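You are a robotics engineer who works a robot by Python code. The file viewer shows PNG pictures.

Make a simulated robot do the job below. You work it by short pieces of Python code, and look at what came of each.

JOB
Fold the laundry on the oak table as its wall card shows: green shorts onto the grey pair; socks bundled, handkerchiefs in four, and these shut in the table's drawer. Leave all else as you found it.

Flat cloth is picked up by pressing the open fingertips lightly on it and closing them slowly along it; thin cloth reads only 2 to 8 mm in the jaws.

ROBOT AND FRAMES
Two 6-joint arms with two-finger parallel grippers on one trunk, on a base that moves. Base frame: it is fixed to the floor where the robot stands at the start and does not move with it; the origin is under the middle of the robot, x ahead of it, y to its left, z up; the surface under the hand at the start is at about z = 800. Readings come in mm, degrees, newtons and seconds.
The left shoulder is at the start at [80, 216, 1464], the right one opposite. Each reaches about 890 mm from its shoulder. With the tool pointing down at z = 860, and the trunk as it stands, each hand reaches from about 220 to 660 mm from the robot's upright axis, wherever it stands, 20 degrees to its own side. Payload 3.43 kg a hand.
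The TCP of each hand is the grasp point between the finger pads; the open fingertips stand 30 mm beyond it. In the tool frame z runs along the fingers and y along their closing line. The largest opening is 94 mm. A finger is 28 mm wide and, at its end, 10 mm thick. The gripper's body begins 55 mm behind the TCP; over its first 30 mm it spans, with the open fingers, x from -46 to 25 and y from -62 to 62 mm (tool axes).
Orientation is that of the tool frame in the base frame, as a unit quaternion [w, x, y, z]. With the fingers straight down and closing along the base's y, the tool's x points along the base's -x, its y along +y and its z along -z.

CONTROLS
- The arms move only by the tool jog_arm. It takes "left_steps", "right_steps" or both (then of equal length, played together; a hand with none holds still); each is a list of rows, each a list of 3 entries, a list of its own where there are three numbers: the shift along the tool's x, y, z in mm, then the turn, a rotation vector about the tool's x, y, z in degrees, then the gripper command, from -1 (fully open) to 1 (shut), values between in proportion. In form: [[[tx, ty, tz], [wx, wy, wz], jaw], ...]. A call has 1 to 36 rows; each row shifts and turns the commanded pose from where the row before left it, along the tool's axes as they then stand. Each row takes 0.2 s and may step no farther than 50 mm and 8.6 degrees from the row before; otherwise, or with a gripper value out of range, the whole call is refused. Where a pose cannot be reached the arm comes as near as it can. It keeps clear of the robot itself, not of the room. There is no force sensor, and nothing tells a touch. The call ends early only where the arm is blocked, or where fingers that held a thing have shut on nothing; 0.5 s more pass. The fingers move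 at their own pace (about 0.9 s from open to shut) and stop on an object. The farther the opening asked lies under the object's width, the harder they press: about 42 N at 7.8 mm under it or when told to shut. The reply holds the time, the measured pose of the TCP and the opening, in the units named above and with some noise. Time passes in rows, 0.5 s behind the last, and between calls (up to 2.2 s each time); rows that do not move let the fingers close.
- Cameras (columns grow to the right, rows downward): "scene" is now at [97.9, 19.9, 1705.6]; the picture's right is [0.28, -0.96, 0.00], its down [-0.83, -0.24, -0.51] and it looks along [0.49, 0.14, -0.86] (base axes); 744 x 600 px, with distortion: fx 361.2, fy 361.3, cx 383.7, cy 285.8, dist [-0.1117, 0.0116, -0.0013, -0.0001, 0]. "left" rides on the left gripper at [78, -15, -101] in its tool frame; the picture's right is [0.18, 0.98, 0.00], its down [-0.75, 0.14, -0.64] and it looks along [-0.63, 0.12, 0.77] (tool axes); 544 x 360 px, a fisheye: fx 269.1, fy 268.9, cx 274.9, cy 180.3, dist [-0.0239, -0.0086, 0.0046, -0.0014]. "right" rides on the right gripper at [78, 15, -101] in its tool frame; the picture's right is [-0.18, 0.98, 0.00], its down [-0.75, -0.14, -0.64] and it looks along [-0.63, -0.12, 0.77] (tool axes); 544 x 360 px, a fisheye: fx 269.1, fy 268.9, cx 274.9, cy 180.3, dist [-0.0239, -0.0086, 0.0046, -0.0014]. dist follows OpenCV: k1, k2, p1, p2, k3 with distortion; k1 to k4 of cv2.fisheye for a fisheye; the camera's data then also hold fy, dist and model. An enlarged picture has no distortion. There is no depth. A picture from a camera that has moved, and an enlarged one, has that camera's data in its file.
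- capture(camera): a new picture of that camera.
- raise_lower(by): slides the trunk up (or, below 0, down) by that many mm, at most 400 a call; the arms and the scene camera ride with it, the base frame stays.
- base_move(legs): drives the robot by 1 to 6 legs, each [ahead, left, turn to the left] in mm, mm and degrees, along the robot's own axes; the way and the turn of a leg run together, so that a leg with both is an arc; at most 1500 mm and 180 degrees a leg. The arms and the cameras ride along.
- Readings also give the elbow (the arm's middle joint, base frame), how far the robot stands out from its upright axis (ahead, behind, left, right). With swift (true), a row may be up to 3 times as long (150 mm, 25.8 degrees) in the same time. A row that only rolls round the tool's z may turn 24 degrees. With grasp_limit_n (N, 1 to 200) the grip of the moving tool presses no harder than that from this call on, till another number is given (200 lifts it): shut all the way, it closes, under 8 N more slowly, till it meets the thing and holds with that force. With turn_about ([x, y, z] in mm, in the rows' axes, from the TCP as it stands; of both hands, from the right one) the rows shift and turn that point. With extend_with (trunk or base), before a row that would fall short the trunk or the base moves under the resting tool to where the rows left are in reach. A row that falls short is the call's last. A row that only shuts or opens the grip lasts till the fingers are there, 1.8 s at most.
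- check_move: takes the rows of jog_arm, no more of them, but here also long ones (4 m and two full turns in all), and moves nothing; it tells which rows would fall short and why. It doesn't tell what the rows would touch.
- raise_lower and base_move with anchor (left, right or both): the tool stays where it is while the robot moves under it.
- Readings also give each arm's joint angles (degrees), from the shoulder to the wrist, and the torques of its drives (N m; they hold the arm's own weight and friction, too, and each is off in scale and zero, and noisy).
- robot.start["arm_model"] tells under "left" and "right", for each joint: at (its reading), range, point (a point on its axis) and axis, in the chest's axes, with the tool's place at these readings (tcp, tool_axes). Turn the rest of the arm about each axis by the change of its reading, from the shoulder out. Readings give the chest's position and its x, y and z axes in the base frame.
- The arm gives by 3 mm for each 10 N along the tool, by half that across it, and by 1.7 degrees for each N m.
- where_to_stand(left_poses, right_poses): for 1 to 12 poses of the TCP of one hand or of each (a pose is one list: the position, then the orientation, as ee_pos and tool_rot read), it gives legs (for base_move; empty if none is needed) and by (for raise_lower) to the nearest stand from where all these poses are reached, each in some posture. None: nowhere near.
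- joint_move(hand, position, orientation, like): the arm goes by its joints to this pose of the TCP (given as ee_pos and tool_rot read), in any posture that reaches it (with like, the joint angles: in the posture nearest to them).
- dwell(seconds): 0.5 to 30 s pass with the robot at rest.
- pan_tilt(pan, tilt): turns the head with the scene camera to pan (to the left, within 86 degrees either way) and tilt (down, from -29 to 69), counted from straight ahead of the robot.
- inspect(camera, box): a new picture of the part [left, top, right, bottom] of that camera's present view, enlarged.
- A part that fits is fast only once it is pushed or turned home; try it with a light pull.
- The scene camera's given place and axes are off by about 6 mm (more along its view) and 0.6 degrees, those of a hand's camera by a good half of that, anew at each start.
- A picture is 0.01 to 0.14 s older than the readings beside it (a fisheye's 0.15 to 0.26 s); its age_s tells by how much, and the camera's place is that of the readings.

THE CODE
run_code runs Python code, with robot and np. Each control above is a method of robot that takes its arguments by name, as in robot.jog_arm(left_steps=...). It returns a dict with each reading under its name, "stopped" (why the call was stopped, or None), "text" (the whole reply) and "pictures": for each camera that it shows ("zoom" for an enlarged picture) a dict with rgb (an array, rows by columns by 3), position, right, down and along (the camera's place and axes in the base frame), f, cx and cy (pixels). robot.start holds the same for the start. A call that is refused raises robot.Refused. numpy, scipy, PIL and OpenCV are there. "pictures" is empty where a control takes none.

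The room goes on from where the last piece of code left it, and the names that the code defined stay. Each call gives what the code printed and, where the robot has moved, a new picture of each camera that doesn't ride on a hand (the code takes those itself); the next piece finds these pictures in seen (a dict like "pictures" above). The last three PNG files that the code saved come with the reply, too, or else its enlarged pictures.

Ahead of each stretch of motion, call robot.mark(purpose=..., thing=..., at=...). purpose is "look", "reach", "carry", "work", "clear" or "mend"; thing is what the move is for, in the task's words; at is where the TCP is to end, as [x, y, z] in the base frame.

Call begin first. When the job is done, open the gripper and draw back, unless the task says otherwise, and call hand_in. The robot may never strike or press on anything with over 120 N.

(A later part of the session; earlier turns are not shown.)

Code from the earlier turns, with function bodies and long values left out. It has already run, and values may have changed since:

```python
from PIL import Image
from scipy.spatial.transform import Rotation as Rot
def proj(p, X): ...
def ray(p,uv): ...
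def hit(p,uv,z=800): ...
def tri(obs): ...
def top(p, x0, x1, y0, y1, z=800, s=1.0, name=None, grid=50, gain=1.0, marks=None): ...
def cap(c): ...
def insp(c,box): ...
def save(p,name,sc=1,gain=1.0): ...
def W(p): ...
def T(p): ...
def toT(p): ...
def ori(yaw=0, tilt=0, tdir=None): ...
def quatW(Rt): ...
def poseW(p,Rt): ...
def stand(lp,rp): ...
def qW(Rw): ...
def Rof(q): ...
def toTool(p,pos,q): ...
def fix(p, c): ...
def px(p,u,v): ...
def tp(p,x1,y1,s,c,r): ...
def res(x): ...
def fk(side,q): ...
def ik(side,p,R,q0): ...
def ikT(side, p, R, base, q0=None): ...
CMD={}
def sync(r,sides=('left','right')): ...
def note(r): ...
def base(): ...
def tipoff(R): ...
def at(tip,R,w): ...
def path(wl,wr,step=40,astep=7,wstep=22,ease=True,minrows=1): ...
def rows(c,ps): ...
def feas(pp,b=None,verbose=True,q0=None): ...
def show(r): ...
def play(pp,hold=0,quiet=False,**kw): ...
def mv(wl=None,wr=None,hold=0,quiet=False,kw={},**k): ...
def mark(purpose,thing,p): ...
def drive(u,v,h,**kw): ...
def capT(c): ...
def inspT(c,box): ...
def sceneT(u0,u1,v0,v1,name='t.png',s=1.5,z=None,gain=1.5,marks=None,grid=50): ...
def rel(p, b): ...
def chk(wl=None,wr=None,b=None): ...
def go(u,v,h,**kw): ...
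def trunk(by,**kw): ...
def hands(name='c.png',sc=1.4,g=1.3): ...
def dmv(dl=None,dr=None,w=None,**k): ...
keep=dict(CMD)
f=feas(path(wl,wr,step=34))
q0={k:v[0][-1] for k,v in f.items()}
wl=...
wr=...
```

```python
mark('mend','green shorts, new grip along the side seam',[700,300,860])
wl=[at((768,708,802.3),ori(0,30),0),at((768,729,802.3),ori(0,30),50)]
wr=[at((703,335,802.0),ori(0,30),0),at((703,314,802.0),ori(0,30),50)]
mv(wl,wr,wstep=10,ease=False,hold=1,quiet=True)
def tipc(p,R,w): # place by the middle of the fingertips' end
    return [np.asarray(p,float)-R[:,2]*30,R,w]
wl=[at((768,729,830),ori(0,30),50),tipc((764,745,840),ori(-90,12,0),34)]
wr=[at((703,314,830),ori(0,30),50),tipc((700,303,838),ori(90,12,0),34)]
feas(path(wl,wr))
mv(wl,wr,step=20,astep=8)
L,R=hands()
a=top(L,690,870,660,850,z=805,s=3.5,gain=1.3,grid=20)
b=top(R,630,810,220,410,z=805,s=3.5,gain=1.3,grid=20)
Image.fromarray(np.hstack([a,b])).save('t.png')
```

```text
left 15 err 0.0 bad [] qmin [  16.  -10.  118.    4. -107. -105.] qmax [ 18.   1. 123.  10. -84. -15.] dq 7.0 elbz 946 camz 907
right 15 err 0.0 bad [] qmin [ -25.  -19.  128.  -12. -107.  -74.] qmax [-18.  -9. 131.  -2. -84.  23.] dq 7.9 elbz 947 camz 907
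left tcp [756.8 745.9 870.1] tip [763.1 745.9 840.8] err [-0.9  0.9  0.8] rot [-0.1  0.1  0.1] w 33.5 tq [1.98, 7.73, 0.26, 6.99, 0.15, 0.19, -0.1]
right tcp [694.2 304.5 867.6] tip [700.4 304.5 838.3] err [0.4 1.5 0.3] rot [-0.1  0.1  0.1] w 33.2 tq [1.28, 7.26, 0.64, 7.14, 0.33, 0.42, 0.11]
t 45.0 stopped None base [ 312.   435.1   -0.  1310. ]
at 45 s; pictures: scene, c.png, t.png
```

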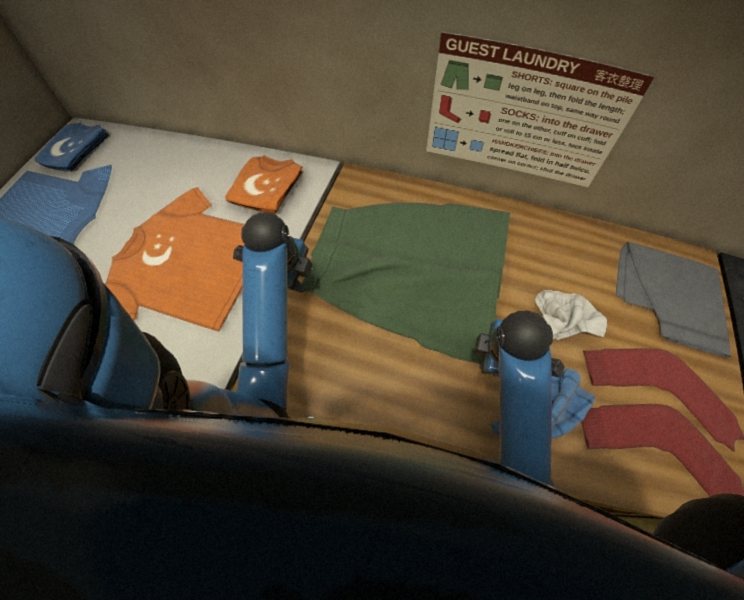

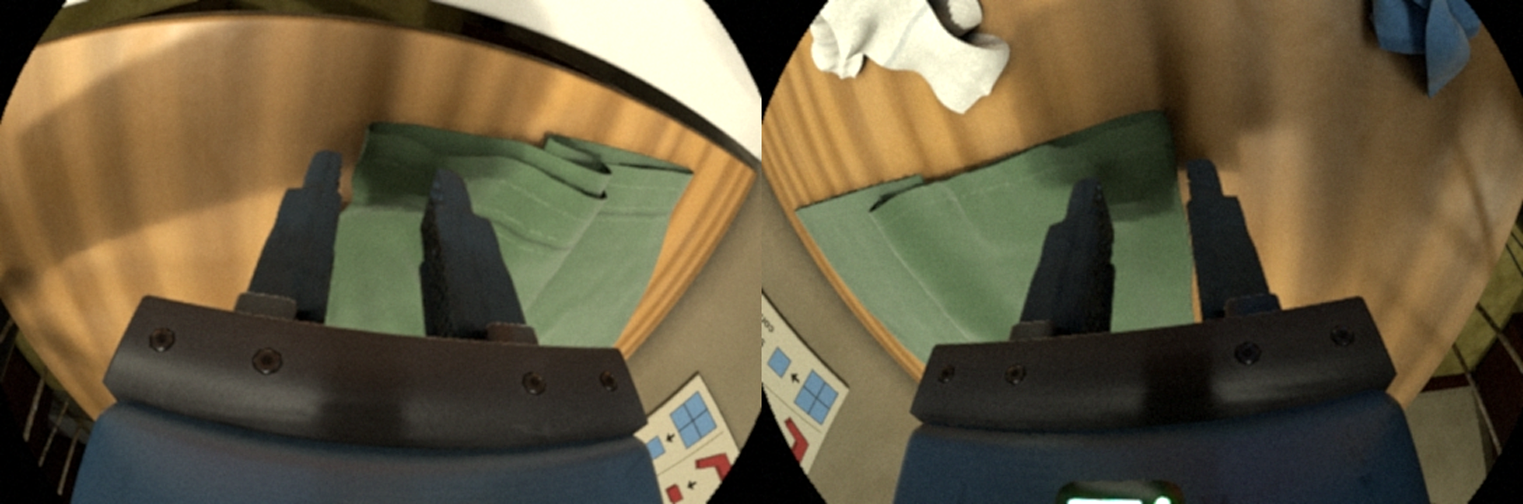

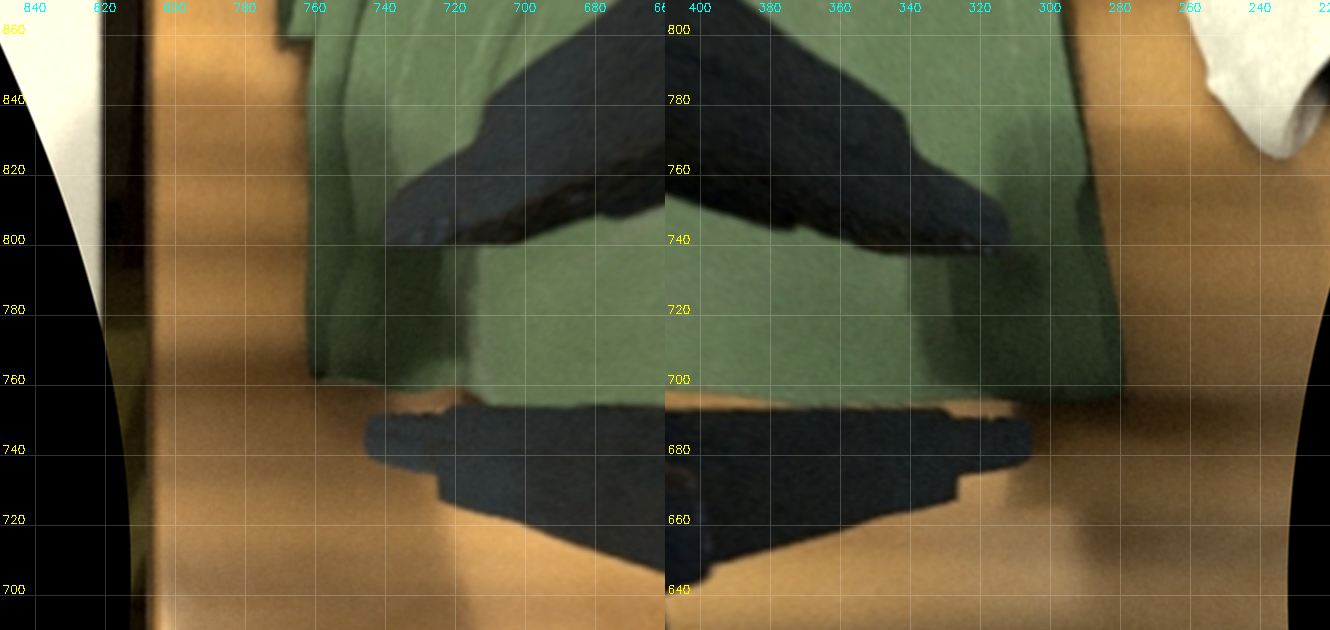

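```python
mark('mend','green shorts, new grip along the side seam',[718,300,831])
mv([tipc((769,733,815),ori(-90,4,0),34),tipc((769,733,800.8),ori(-90,3,0),34)],[tipc((706,301,815),ori(90,4,0),34),tipc((706,301,800.8),ori(90,3,0),34)],step=[16,9])
L,R=hands('d.png')
def pinch(dl=None,dr=None,n=4,**kw):
    pp={}
    for s_,d in (('left',dl),('right',dr)):
        if d is None: continue
        c=CMD[s_]; pp[s_]=[[c[0]+np.array(d,float)*(i+1)/n,c[1],c[2]*(1-(i+1)/n)] for i in range(n)]
    return play(pp,hold=1,**kw)
pinch([14,0,0],[14,0,0],n=4)
L,R=hands()
```

```text
left tcp [766.8 733.5 832.6] tip [768.4 733.5 802.6] err [-0.6  0.5  1.8] rot [ 0.  -0.3  0.1] w 33.2 tq [2.16, 7.08, 0.77, 6.27, 0.16, 0.1, -0.18]
right tcp [704.6 301.6 831.6] tip [706.2 301.6 801.6] err [0.2 0.6 0.8] rot [-0.3 -0.3  0.3] w 33.2 tq [1.06, 7.42, 0.42, 6.87, 0.27, 0.21, 0.11]
t 46.4 stopped None base [ 311.5  434.8   -0.  1310.2]
left tcp [779.8 733.7 833.8] tip [781.4 733.7 803.8] err [-1.6  0.7  3. ] rot [-0.1 -0.2  0.1] w 7.0 tq [1.58, 7.49, 0.64, 5.34, 0.15, 0.26, -0.13]
right tcp [718.  301.8 832.5] tip [719.6 301.8 802.5] err [-0.4  0.8  1.7] rot [-0.   0.1  0.2] w 2.7 tq [0.99, 8.51, 0.72, 5.21, 0.36, 0.51, 0.0]
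t 47.9 stopped None base [ 310.7  434.6   -0.  1310.1]
at 48 s; pictures: scene, d.png, c.png
```

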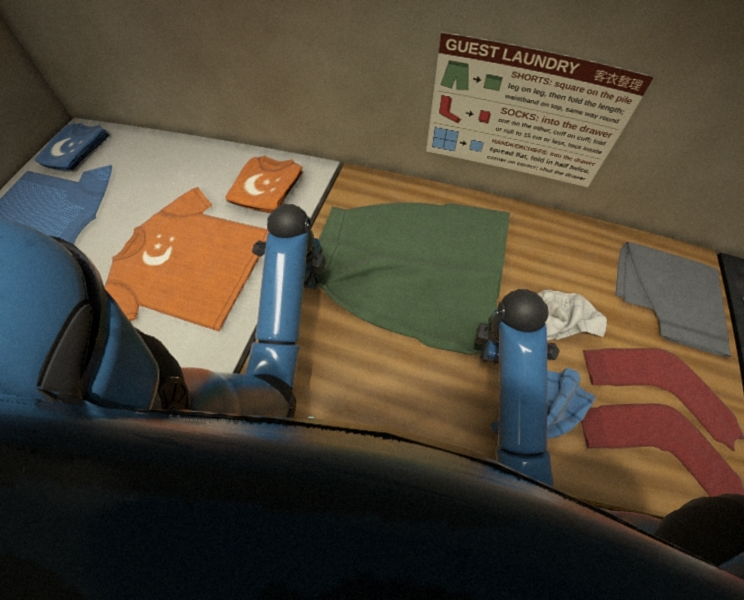

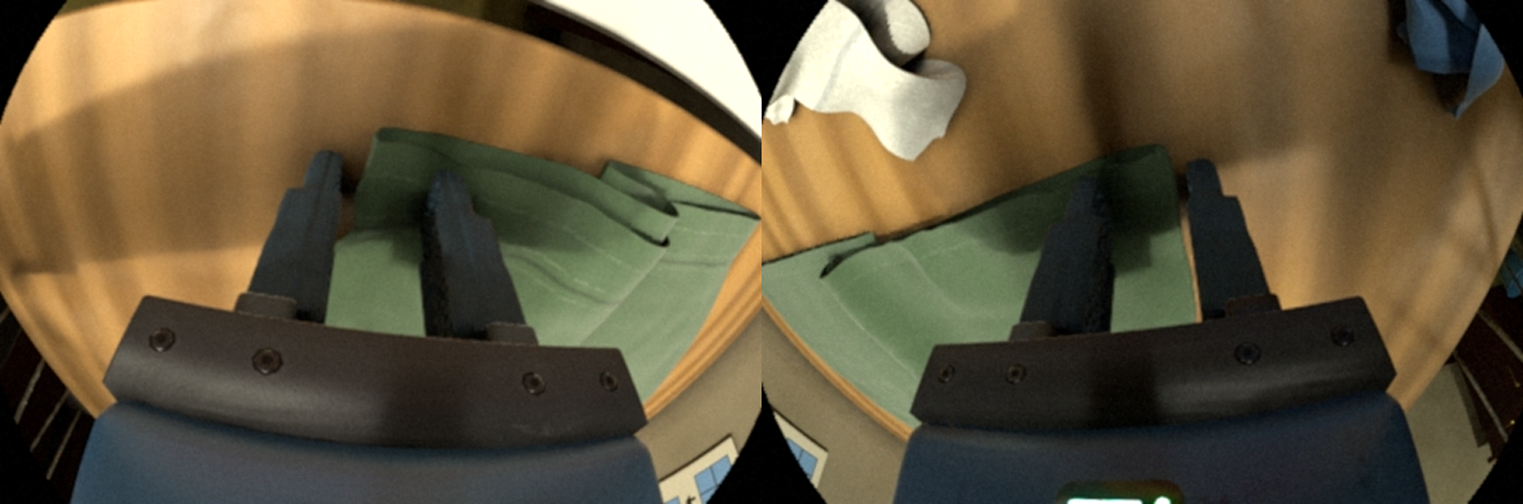

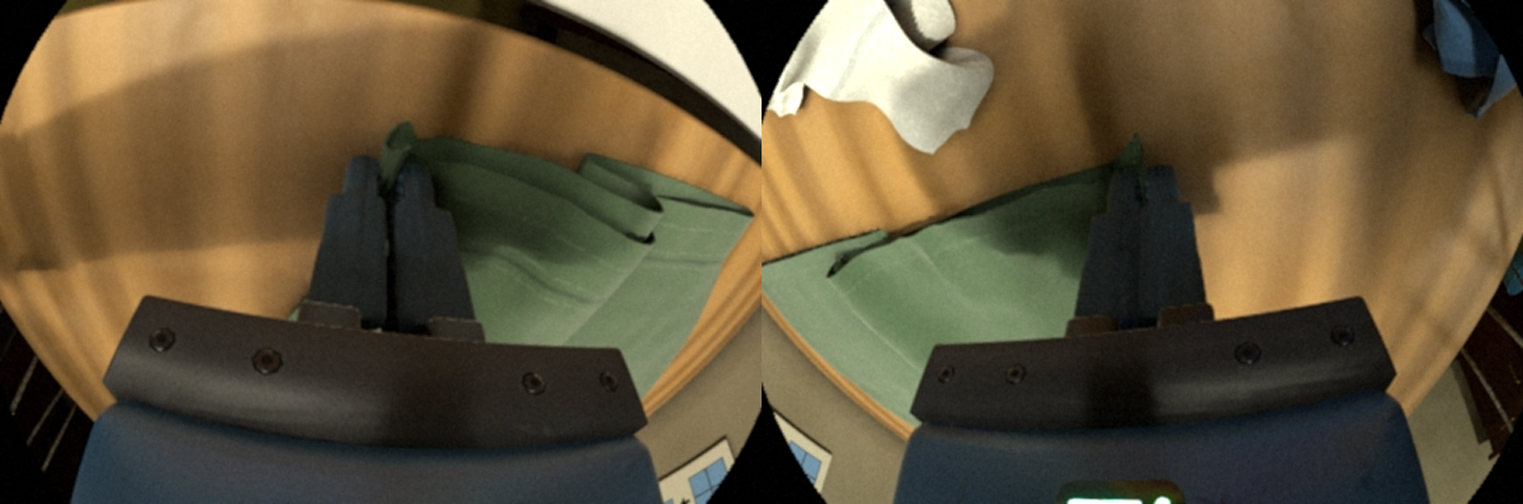

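```python
mark('work','green shorts, leg on leg',[795,318,1085])
wl=[tipc((781,736,840),ori(-90,12,0),0),tipc((778,742,905),ori(-90,28,0),0),tipc((770,746,948),ori(-90,38,0),0)]
wr=[tipc((735,305,860),ori(90,16,0),0),tipc((775,314,975),ori(90,36,0),0),tipc((812,319,1062),ori(90,48,0),0)]
feas(path(wl,wr,step=30))
mv(wl,wr,step=30)
L,R=hands()
Z=sceneT(600,1240,200,860,s=1.6,z=806,marks=[(1146,296),(1025,775)])
```

```text
left 10 err 0.0 bad [] qmin [  13.   -7.  107.    1. -108. -106.] qmax [  22.    6.  139.   14.  -96. -102.] dq 5.6 elbz 946 camz 941
right 10 err 0.0 bad [] qmin [ -22.   -5.  119.  -17. -109.  -79.] qmax [ -15.    8.  144.   -2. -105.  -75.] dq 6.1 elbz 946 camz 946
left tcp [750.9 746.8 972.5] tip [769.3 746.8 948.9] err [-0.7  0.8  0.9] rot [ 0.   0.2 -0. ] w 3.2 tq [2.69, 4.69, 0.78, 6.7, 0.16, 0.79, -0.2]
right tcp [ 789.9  320.  1082.3] tip [ 812.2  320.  1062.2] err [0.2 1.  0.2] rot [-0.2 -0.1  0.1] w 2.7 tq [1.71, 10.98, 0.54, 6.12, 0.06, 1.26, -0.01]
t 50.6 stopped None base [ 312.4  435.    -0.  1310. ]
at 53 s; pictures: scene, c.png, t.png
```

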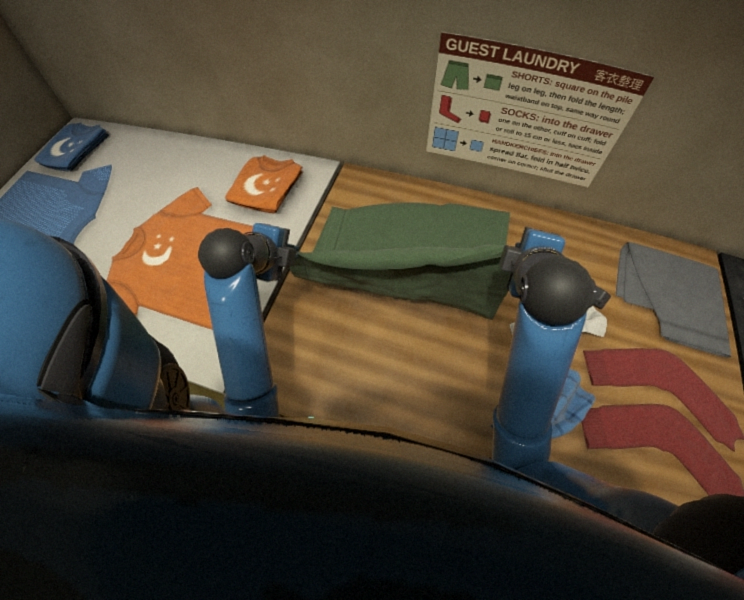

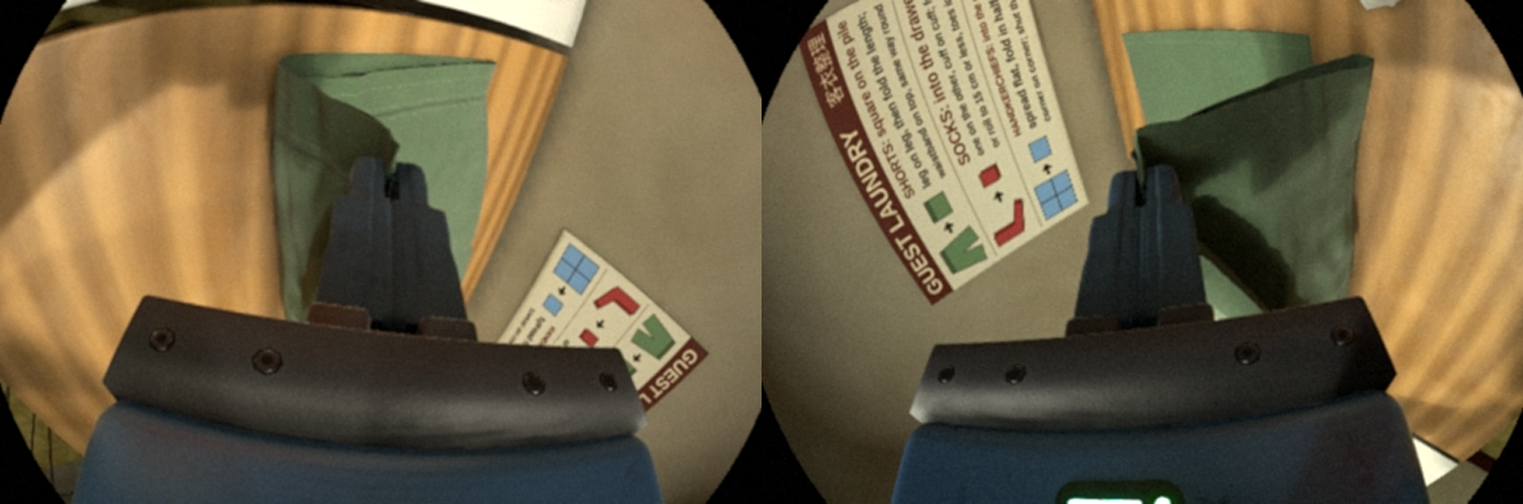

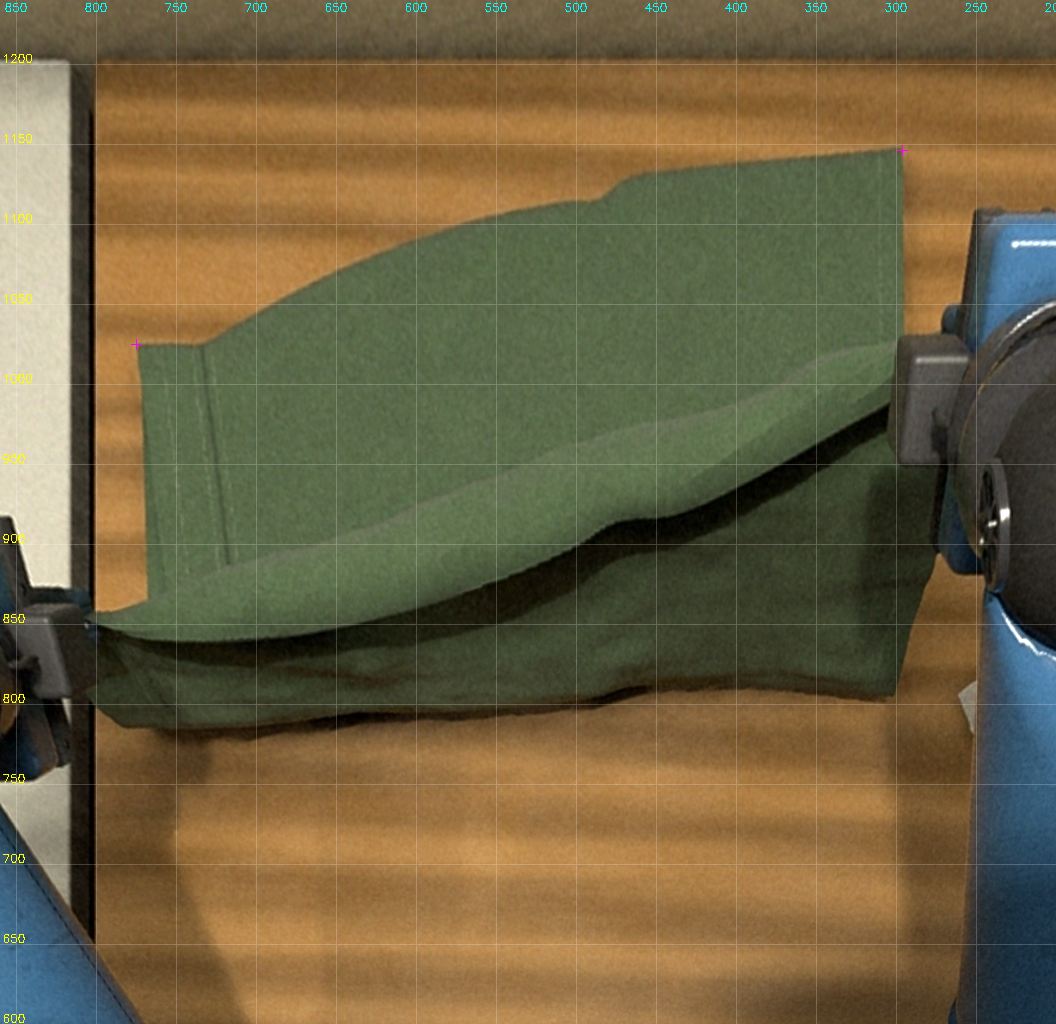

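```python
mark('work','green shorts, leg on leg',[1070,319,850])
wl=[tipc((830,746,942),ori(-90,32,0),0),tipc((890,746,897),ori(-90,15,0),0),tipc((940,746,850),ori(-90,-3,0),0),tipc((968,746,826),ori(-90,-13,0),0)]
wr=[tipc((868,319,1042),ori(90,48,0),0),tipc((960,319,955),ori(90,35,0),0),tipc((1035,319,878),ori(90,26,0),0),tipc((1082,319,830),ori(90,26,0),0)]
feas(path(wl,wr,step=30))
mv(wl,wr,step=30)
L,R=hands()
Z=sceneT(700,1240,200,860,s=1.6,z=808,marks=[(1146,296),(1025,775)])
```

```text
left 14 err 0.8 bad [] qmin [   9.   -4.   13.   -2. -109. -105.] qmax [ 21.  62. 137.  12. -87. -98.] dq 23.3 elbz 946 camz 954
right 14 err 0.0 bad [] qmin [ -21.    8.   47.  -16. -104.  -80.] qmax [-10.  44. 142.  -5. -65. -79.] dq 10.9 elbz 957 camz 948
left tcp [974.1 746.8 856.5] tip [967.3 746.8 827.3] err [-0.7  0.8  1.3] rot [ 0.1 -0.3  0.1] w 3.2 tq [2.25, 20.57, 0.42, 6.74, -0.02, -0.5, -0.2]
right tcp [1068.5  320.4  857.9] tip [1081.6  320.4  830.9] err [-0.4  1.4  0.9] rot [-0.  -0.2  0.1] w 2.4 tq [1.31, 23.78, 0.39, 8.33, 0.04, 0.63, 0.06]
t 57.4 stopped None base [ 311.7  435.    -0.  1310.7]
at 58 s; pictures: scene, c.png, t.png
```

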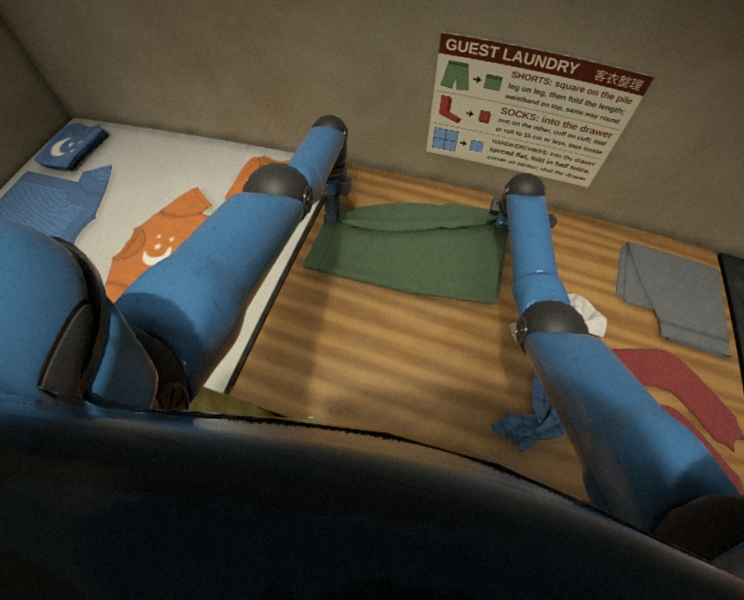

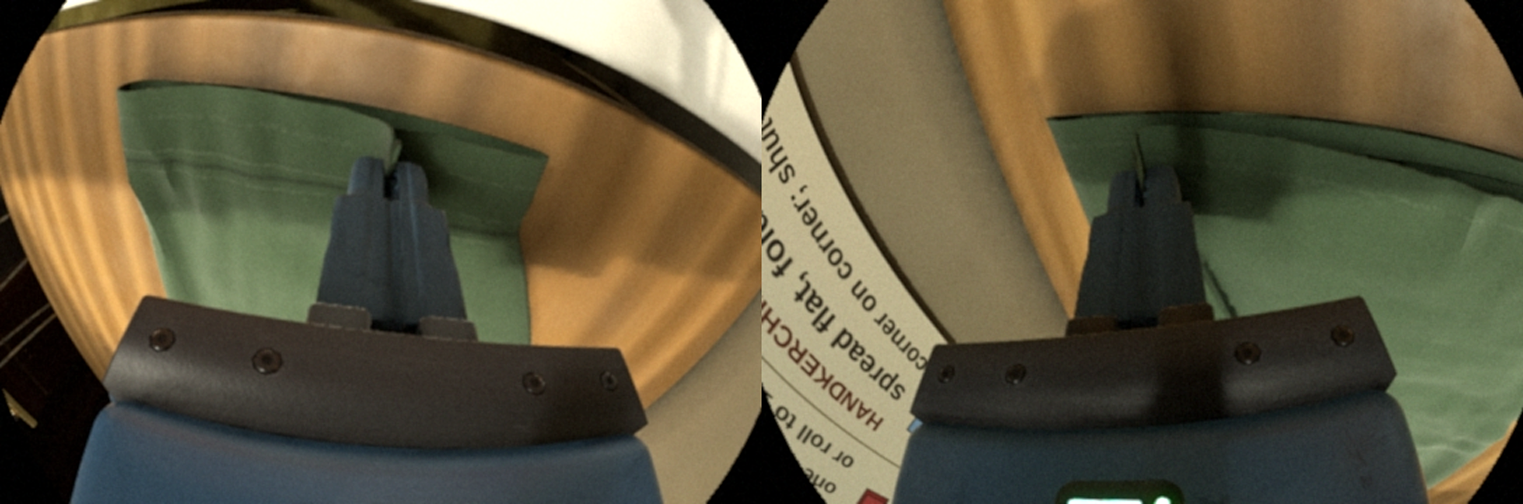

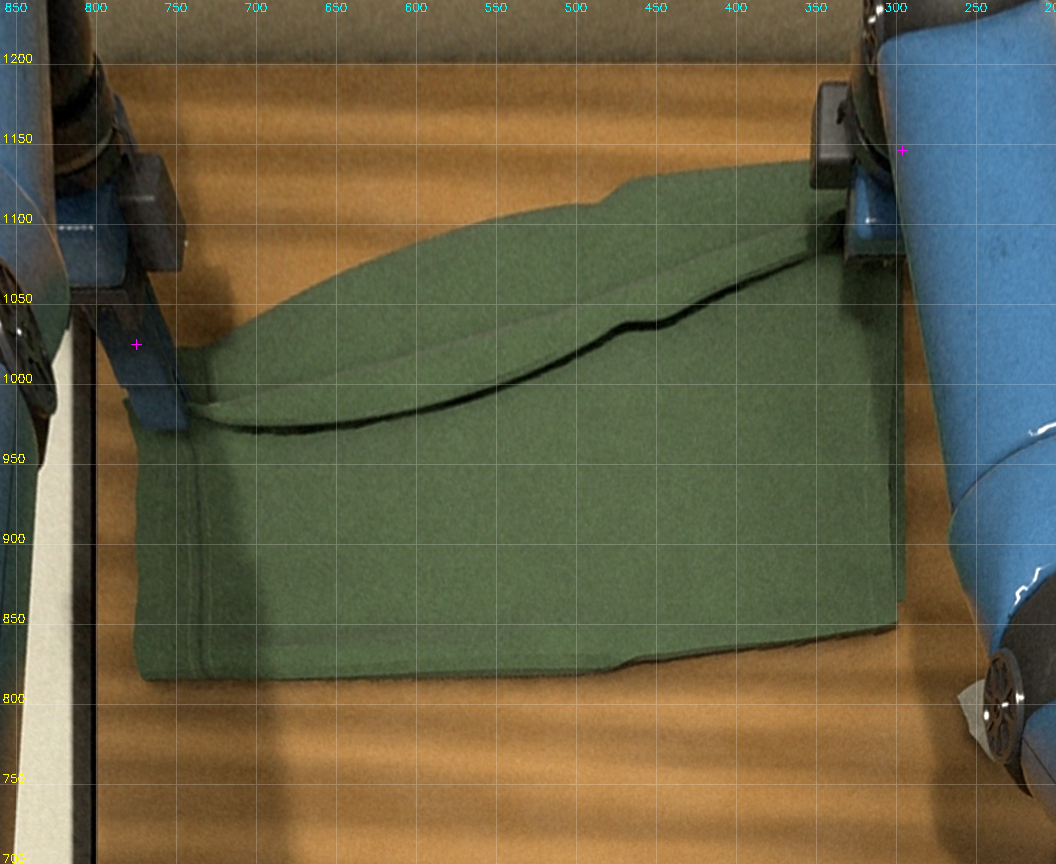

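```python
mark('work','green shorts, leg on leg',[1090,319,842])
wl=[tipc((993,746,815),ori(-90,-5,0),0)]
wr=[tipc((1103,317,817),ori(90,28,0),0)]
mv(wl,wr,step=12,quiet=True)
mark('clear','green shorts',[1105,317,850])
wl=[tipc((998,746,815),ori(-90,-3,0),18),tipc((1030,746,817),ori(-90,6,0),18)]
wr=[tipc((1108,317,818),ori(90,30,0),18),tipc((1138,317,821),ori(90,40,0),18)]
feas(path(wl,wr,step=14))
mv(wl[:1],wr[:1],hold=1,quiet=True)
mv(wl[1:],wr[1:],step=14)
L,R=hands()
Z=sceneT(700,1240,200,860,s=1.6,z=808,marks=[(1146,296),(1025,775)])
```

```text
left 4 err 0.0 bad [] qmin [  9.  51.  27.  -1. -86. -99.] qmax [  9.  55.  34.   1. -79. -99.] dq 5.5 elbz 1112 camz 946
right 4 err 0.0 bad [] qmin [ -9.  47.  28. -10. -54. -79.] qmax [ -9.  50.  35.  -6. -39. -75.] dq 7.0 elbz 1092 camz 921
left tcp [1025.9  747.2  847.3] tip [1029.1  747.2  817.5] err [-0.9  1.2  0.5] rot [-0.1  0.1  0. ] w 18.1 tq [2.49, 20.65, 0.75, 6.61, 0.13, 0.11, -0.19]
right tcp [1118.2  318.2  845.2] tip [1137.5  318.2  822.2] err [-0.5  1.2  1.2] rot [-0.  -0.1  0.2] w 17.6 tq [1.23, 24.61, 0.21, 8.2, 0.24, 0.83, 0.04]
t 61.4 stopped None base [ 312.1  434.8   -0.  1309.9]
at 61 s; pictures: scene, c.png, t.png
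```

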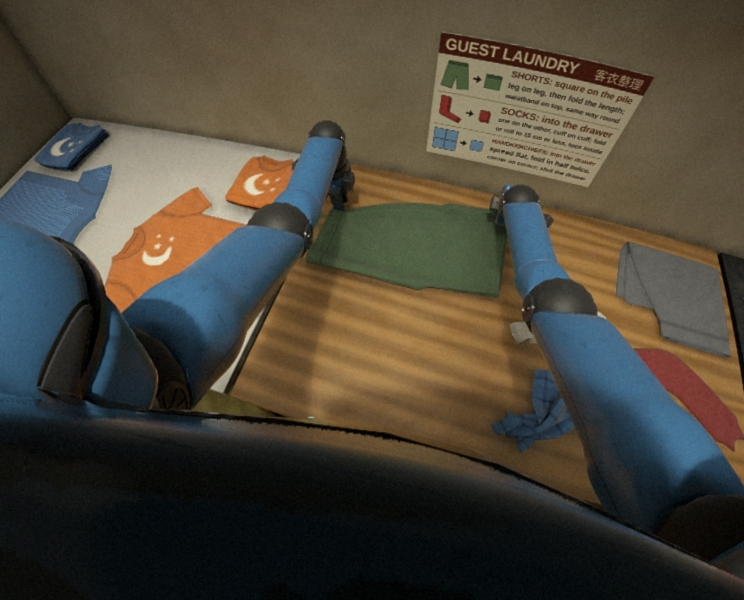

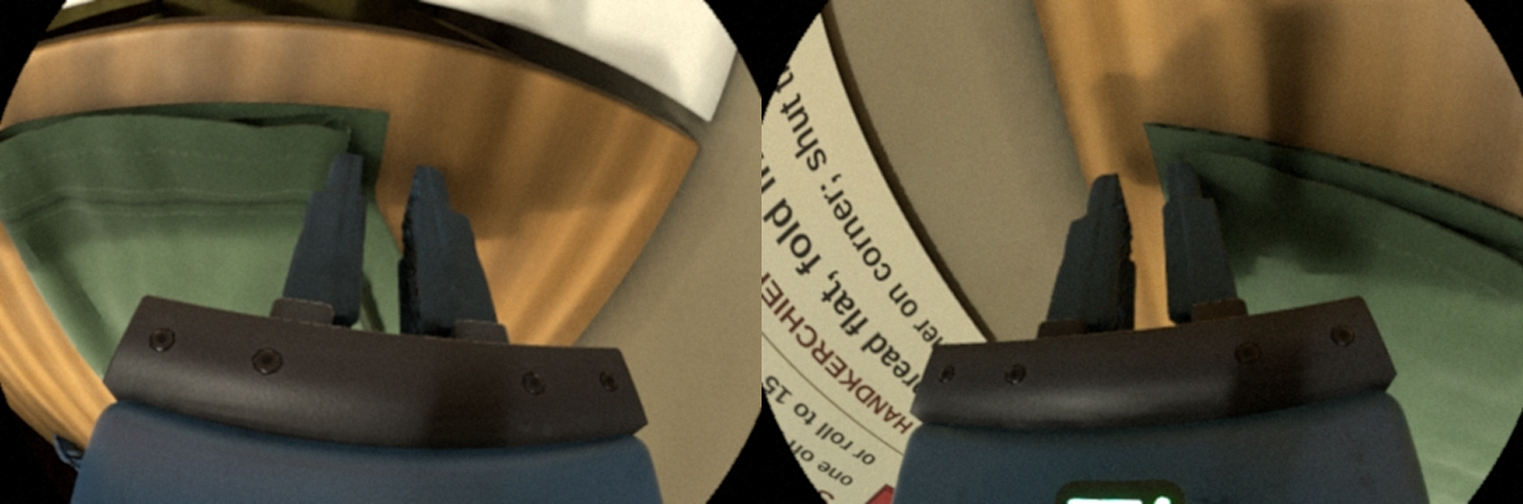

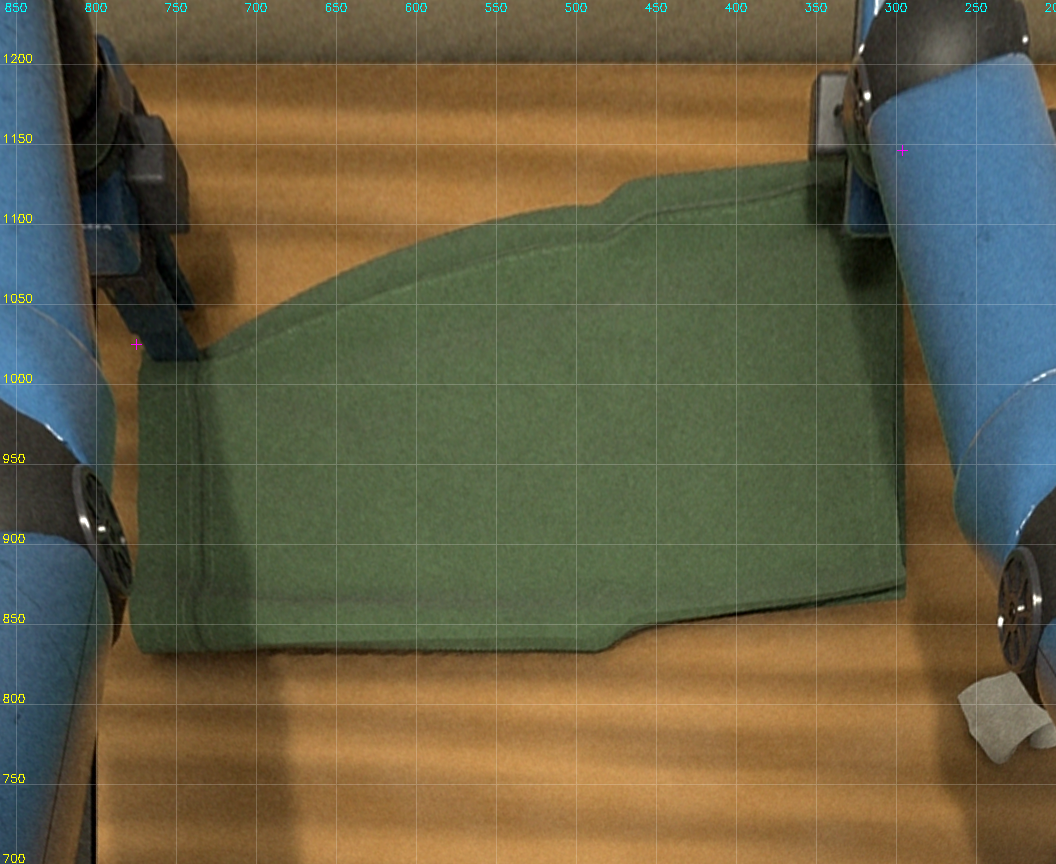

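```python
def segd(a,b,c,d):
    t=np.linspace(0,1,12)[:,None]; P=a+(b-a)*t; Q=c+(d-c)*t
    return np.linalg.norm(P[:,None]-Q[None],axis=2).min()
def caps(p,pts):
    R=p[1]; P=p[0]
    return [(pts[1],pts[2],58),(pts[2],pts[4],50),(pts[4],P-R[:,2]*110,45),(P+R@[-10,-45,-75],P+R@[-10,45,-75],32),(P-R[:,2]*50,P+R[:,2]*20,22),(P+R@[40,0,-125],P+R@[82,0,-103],24)]
def clear(pp,f):
    o=[]
    for i in range(len(pp['left'])):
        cl=caps(pp['left'][i],f['left'][2][i]); cr=caps(pp['right'][i],f['right'][2][i])
        o.append(min((segd(a[0],a[1],b[0],b[1])-a[2]-b[2],j,k) for j,a in enumerate(cl) for k,b in enumerate(cr)))
    print('clearance',[int(a[0]) for a in o],min(o)[1:])
def rotz(a): return Rot.from_euler('z',a,degrees=True).as_matrix()
def lean(a,d): # lean the fingers by a toward azimuth d
    d=np.radians(d); return Rot.from_rotvec(np.array([np.sin(d),-np.cos(d),0])*np.radians(a)).as_matrix()
keep=dict(CMD)
for tr in (5,15,25,35):
    wl=[tipc((1032,742,850),ori(-80,10,0),25),tipc((1050,640,865),ori(-40,22,0),45),at((1070,528,840),ori(0,24),60),at((1070,528,804),ori(0,22),60)]
    wr=[tipc((1120,320,855),ori(80,40,0),25),tipc((960,420,870),ori(40,28,0),45),at((850,528,840),ori(0,tr+3),60),at((850,528,804),ori(0,tr),60)]
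    pp=path(wl,wr); f=feas(pp); clear(pp,f); print(chk(wl,wr))
```

```text
left 16 err 0.0 bad [] qmin [-12.  38.  29.  -5. -86. -96.] qmax [  9.  52.  65.   3. -59.  13.] dq 11.3 elbz 1048 camz 901
right 16 err 0.0 bad [] qmin [ -36.   26.   38.  -12. -100.  -73.] qmax [-10.  46.  85.  -3. -45.  34.] dq 12.1 elbz 1000 camz 929
clearance [311, 310, 301, 264, 220, 175, 136, 108, 88, 49, 10, -24, -50, -64, -67, -57] (1, 1)
left hand would fall short: row 3 (row 3: the arm would meet the other arm; short by 39.0 mm and 14.0 degrees; another posture of the arm reaches the last pose; with extend_with the robot looks for a place from which the rows are in reach)
right hand would fall short: row 3 (row 3: the arm would meet the other arm; short by 35.0 mm and 11.0 degrees; another posture of the arm reaches the last pose; with extend_with the robot looks for a place from which the rows are in reach)
left 16 err 0.0 bad [] qmin [-12.  38.  29.  -5. -86. -96.] qmax [  9.  52.  65.   3. -59.  13.] dq 11.1 elbz 1048 camz 901
right 16 err 0.0 bad [] qmin [-38.  25.  37. -13. -95. -73.] qmax [-10.  46.  87.  -8. -44.  36.] dq 11.9 elbz 997 camz 914
clearance [311, 310, 303, 270, 227, 184, 144, 114, 94, 61, 20, -14, -41, -56, -53, -40] (1, 1)
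every row is in reach
left 16 err 0.0 bad [] qmin [-12.  38.  29.  -5. -86. -96.] qmax [  9.  52.  65.   3. -59.  13.] dq 11.0 elbz 1049 camz 901
right 16 err 0.0 bad [] qmin [-40.  21.  37. -18. -89. -73.] qmax [-10.  46.  90.  -8. -44.  39.] dq 11.9 elbz 985 camz 896
clearance [311, 310, 304, 272, 230, 187, 147, 116, 96, 67, 28, -6, -33, -45, -38, -17] (1, 1)
left hand would fall short: row 3 (row 3: the arm would meet the other arm; short by 28.0 mm and 10.0 degrees; another posture of the arm reaches the last pose; with extend_with the robot looks for a place from which the rows are in reach)
right hand would fall short: row 3 (row 3: the arm would meet the other arm; short by 21.0 mm and 6.0 degrees; another posture of the arm reaches the last pose; with extend_with the robot looks for a place from which the rows are in reach)
left 16 err 0.0 bad [] qmin [-12.  38.  29.  -5. -86. -96.] qmax [  9.  52.  65.   3. -59.  13.] dq 11.1 elbz 1048 camz 901
right 16 err 0.0 bad [] qmin [-43.  16.  37. -25. -85. -73.] qmax [-10.  46.  94.  -8. -44.  43.] dq 11.9 elbz 972 camz 875
clearance [311, 310, 303, 270, 228, 184, 144, 114, 97, 67, 30, -1, -22, -28, -16, 9] (1, 1)
left hand would fall short: row 3 (row 3: the arm would meet the other arm; short by 13.0 mm and 5.0 degrees; another posture of the arm reaches the last pose; with extend_with the robot looks for a place from which the rows are in reach)
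right hand would fall short: row 3 (row 3: the arm would meet the other arm; short by 21.0 mm and 6.0 degrees; another posture of the arm reaches the last pose; with extend_with the robot looks for a place from which the rows are in reach)
at 61 s; pictures: scene
```

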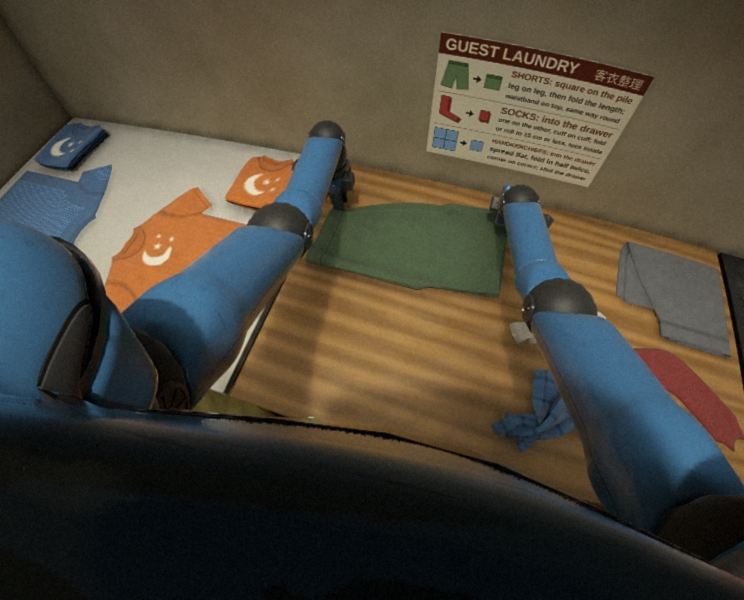

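```python
def hold2(c,h,rot,bl,br,tl,tr,half=109,w=0,yl=-8,yr=12):
    d=rotz(rot)@np.array([half,0,0]); c=np.array([c[0],c[1],h],float)
    Rl=lean(bl,0)@rotz(rot)@ori(yl,tl); Rr=lean(br,0)@rotz(rot)@ori(yr,tr)
    # the pinch point rides with the tool: the camera-side corner of the fingertips
    f=lambda p,R:[p-R[:,2]*30-R[:,0]*14,R,w]
    return f(c+d,Rl),f(c-d,Rr)
PL,PR=hold2((961,528),804,0,0,0,17,40,w=60)
wl=[tipc((1032,742,845),ori(-80,10,0),25),tipc((1055,650,850),ori(-45,20,0),45),[PL[0]+[0,10,28],lean(4,0)@PL[1],60],[PL[0]+[0,0,22],lean(3,0)@PL[1],60]]
wr=[tipc((1120,320,850),ori(80,40,0),25),tipc((960,360,860),ori(45,35,0),45),[PR[0]+[0,-70,28],PR[1],60],[PR[0]+[0,0,22],PR[1],60]]
pp=path(wl+[PL],wr+[PR]); f=feas(pp); clear(pp,f); print(chk(wl+[PL],wr+[PR]))
q0={k:v[0][-1] for k,v in f.items()}
CMD['left'],CMD['right']=PL,PR
LIFT=[hold2((958,528),850,8,4,3,17,40),hold2((950,520),930,24,12,12,17,38),hold2((930,490),1015,48,28,28,14,32),hold2((895,420),1080,74,45,45,8,24),hold2((865,300),1092,90,55,55,0,15,yl=0,yr=0)]
pp=path([a for a,b in LIFT],[b for a,b in LIFT],step=32); f=feas(pp,q0=q0); clear(pp,f); print(np.round(f['left'][1],1),np.round(f['right'][1],1))
q0={k:v[0][-1] for k,v in f.items()}
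CMD.update(keep)
print(chk(wl+[PL]+[a for a,b in LIFT],wr+[PR]+[b for a,b in LIFT]))
```

```text
left 16 err 6.1 bad [15] qmin [-11.  41.  12.  -1. -85. -96.] qmax [  9.  60.  58.   2. -55.   3.] dq 16.9 elbz 1059 camz 911
right 16 err 0.0 bad [] qmin [-41.   5.  37. -20. -77. -73.] qmax [-10.  47. 105.  -8. -44.  31.] dq 11.7 elbz 953 camz 863
clearance [311, 310, 305, 276, 244, 213, 188, 171, 161, 139, 118, 100, 82, 47, 35, 75] (1, 1)
left hand would fall short: row 5 (row 5: the arm is stretched; short by 8.0 mm and 1.0 degrees; the last pose is in reach with the trunk moved by -50.0 mm; with extend_with the robot looks for a place from which the rows are in reach)
left 19 err 2.2 bad [0] qmin [ -39.   20.   12.  -31. -102.    4.] qmax [-10.  61. 128.  -1. -55. 110.] dq 19.2 elbz 981 camz 915
right 19 err 0.0 bad [] qmin [ -41.    6.   92.  -19. -103.  -95.] qmax [ 15.  15. 140.  27. -67.  29.] dq 9.7 elbz 953 camz 868
clearance [78, 47, 39, 47, 42, 42, 49, 61, 62, 63, 69, 74, 80, 88, 99, 101, 101, 100, 100] (1, 1)
[2.2 0.  0.  0.  0.  0.  0.  0.  0.  0.  0.  0.  0.  0.  0.  0.  0.  0.
 0. ] [0. 0. 0. 0. 0. 0. 0. 0. 0. 0. 0. 0. 0. 0. 0. 0. 0. 0. 0.]
left hand would fall short: row 5 (row 5: the arm is stretched; short by 8.0 mm and 1.0 degrees; another posture of the arm reaches the last pose; with extend_with the robot looks for a place from which the rows are in reach)
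at 61 s; pictures: scene
```

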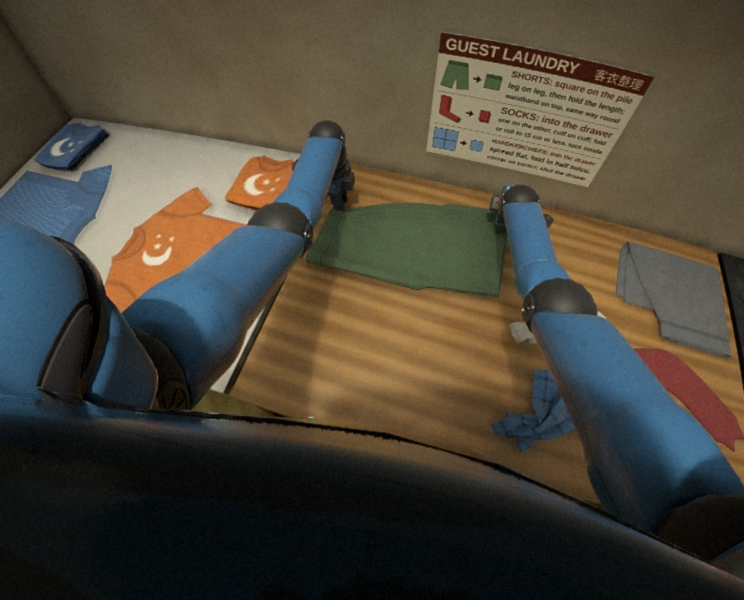

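```python
def holdc(c,h,bl,br,tl=0,tr=15,half=109,w=0,rot=90):
    d=rotz(rot)@np.array([half,0,0]); c=np.array([c[0],c[1],h],float)
    Rl=lean(bl,0)@rotz(rot)@ori(0,tl); Rr=lean(br,0)@rotz(rot)@ori(0,tr)
    f=lambda p,R:[p-R[:,2]*30-R[:,0]*14,R,w]
    return f(c+d,Rl),f(c-d,Rr)
for b in [(320,30,-6,1310),(320,30,-6,1270),(320,30,0,1270),(320,30,-12,1270)]:
    print(b)
    for c,h,bs in (((865,-160),1092,(50,55,60,70)),((1000,-160),930,(25,35,45)),((1103,-160),830,(20,25,30,35,40,45))):
        print('  ',h,[(be,round(ikT('left',*holdc(c,h,be,be)[0][:2],b,q0['left'])[1]),round(ikT('right',*holdc(c,h,be,be)[1][:2],b,q0['right'])[1])) for be in bs])
PL,PR=hold2((961,528),804,0,0,0,23,40,w=60,yl=-8,yr=14)
wl=[tipc((1032,742,845),ori(-80,10,0),25),tipc((1055,650,850),ori(-45,20,0),45),[PL[0]+[0,10,26],PL[1],60],[PL[0]+[0,0,18],PL[1],60]]
wr=[tipc((1120,320,850),ori(80,40,0),25),tipc((960,360,860),ori(45,35,0),45),[PR[0]+[0,-70,26],PR[1],60],[PR[0]+[0,0,18],PR[1],60]]
pp=path(wl+[PL],wr+[PR]); f=feas(pp); clear(pp,f); print(chk(wl+[PL],wr+[PR]))
```

```text
(320, 30, -6, 1310)
   1092 [(50, 0, 0), (55, 0, 0), (60, 0, 0), (70, 0, 0)]
   930 [(25, 0, 0), (35, 0, 0), (45, 0, 0)]
   830 [(20, 20, 20), (25, 10, 9), (30, 1, 0), (35, 0, 0), (40, 0, 0), (45, 0, 0)]
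(320, 30, -6, 1270)
   1092 [(50, 0, 0), (55, 0, 0), (60, 0, 0), (70, 0, 0)]
   930 [(25, 0, 0), (35, 0, 0), (45, 0, 0)]
   830 [(20, 9, 9), (25, 0, 0), (30, 0, 0), (35, 0, 0), (40, 0, 0), (45, 0, 0)]
(320, 30, 0, 1270)
   1092 [(50, 0, 0), (55, 0, 0), (60, 0, 0), (70, 0, 0)]
   930 [(25, 0, 0), (35, 0, 0), (45, 0, 0)]
   830 [(20, 27, 0), (25, 16, 0), (30, 7, 0), (35, 0, 0), (40, 0, 0), (45, 0, 0)]
(320, 30, -12, 1270)
   1092 [(50, 0, 0), (55, 0, 0), (60, 0, 0), (70, 0, 0)]
   930 [(25, 0, 0), (35, 0, 0), (45, 0, 0)]
   830 [(20, 0, 25), (25, 0, 14), (30, 0, 4), (35, 0, 0), (40, 0, 0), (45, 0, 0)]
left 16 err 0.0 bad [] qmin [-10.  41.  33.  -1. -85. -96.] qmax [  9.  50.  58.   2. -60.   3.] dq 8.7 elbz 1059 camz 900
right 16 err 0.0 bad [] qmin [-40.   5.  37. -18. -77. -73.] qmax [-10.  47. 105.  -8. -44.  28.] dq 11.7 elbz 953 camz 863
clearance [311, 310, 305, 277, 244, 213, 189, 172, 163, 143, 123, 103, 84, 47, 20, 35] (1, 1)
every row is in reach
at 61 s; pictures: scene
```

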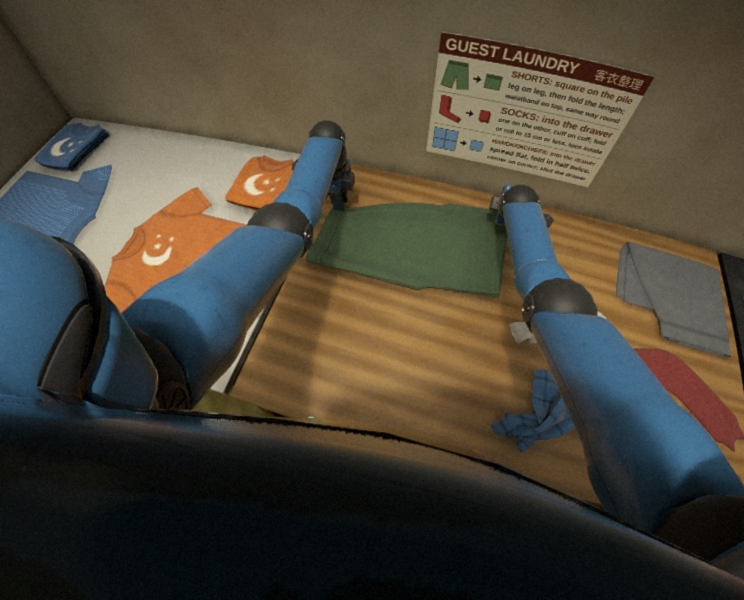

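```python
mark('reach','green shorts, mid-length',PR[0])
wl=[tipc((1032,742,845),ori(-80,10,0),25),tipc((1055,650,852),ori(-45,20,0),45),[PL[0]+[0,10,32],PL[1],60],[PL[0]+[0,0,22],PL[1],60]]
wr=[tipc((1120,320,850),ori(80,40,0),25),tipc((960,360,862),ori(45,35,0),45),[PR[0]+[0,-60,34],PR[1],60],[PR[0]+[0,0,22],PR[1],60]]
mv(wl,wr,step=[40,40,40,28])
L,R=hands()
a=top(L,990,1170,440,630,z=808,s=3.5,gain=1.3,grid=20,marks=[(1070,528)])
b=top(R,780,960,440,630,z=810,s=3.5,gain=1.3,grid=20,marks=[(852,528)])
Image.fromarray(np.hstack([a,b])).save('t.png')
```

```text
left tcp [1070.7  528.2  859.7] tip [1069.5  528.3  826.6] err [-0.5  0.3  0.6] rot [ 0.1 -0.  -0. ] w 59.1 tq [1.8, 19.68, 0.74, 7.64, 0.11, 0.32, -0.23]
right tcp [843.9 527.1 858.3] tip [852.2 529.2 826.3] err [0.2 1.2 0.3] rot [-0.2 -0.3 -0. ] w 59.7 tq [1.42, 14.93, -0.01, 8.75, 0.11, 0.83, -0.01]
t 65.1 stopped None base [ 312.1  434.7   -0.  1309.9]
at 65 s; pictures: scene, c.png, t.png
```

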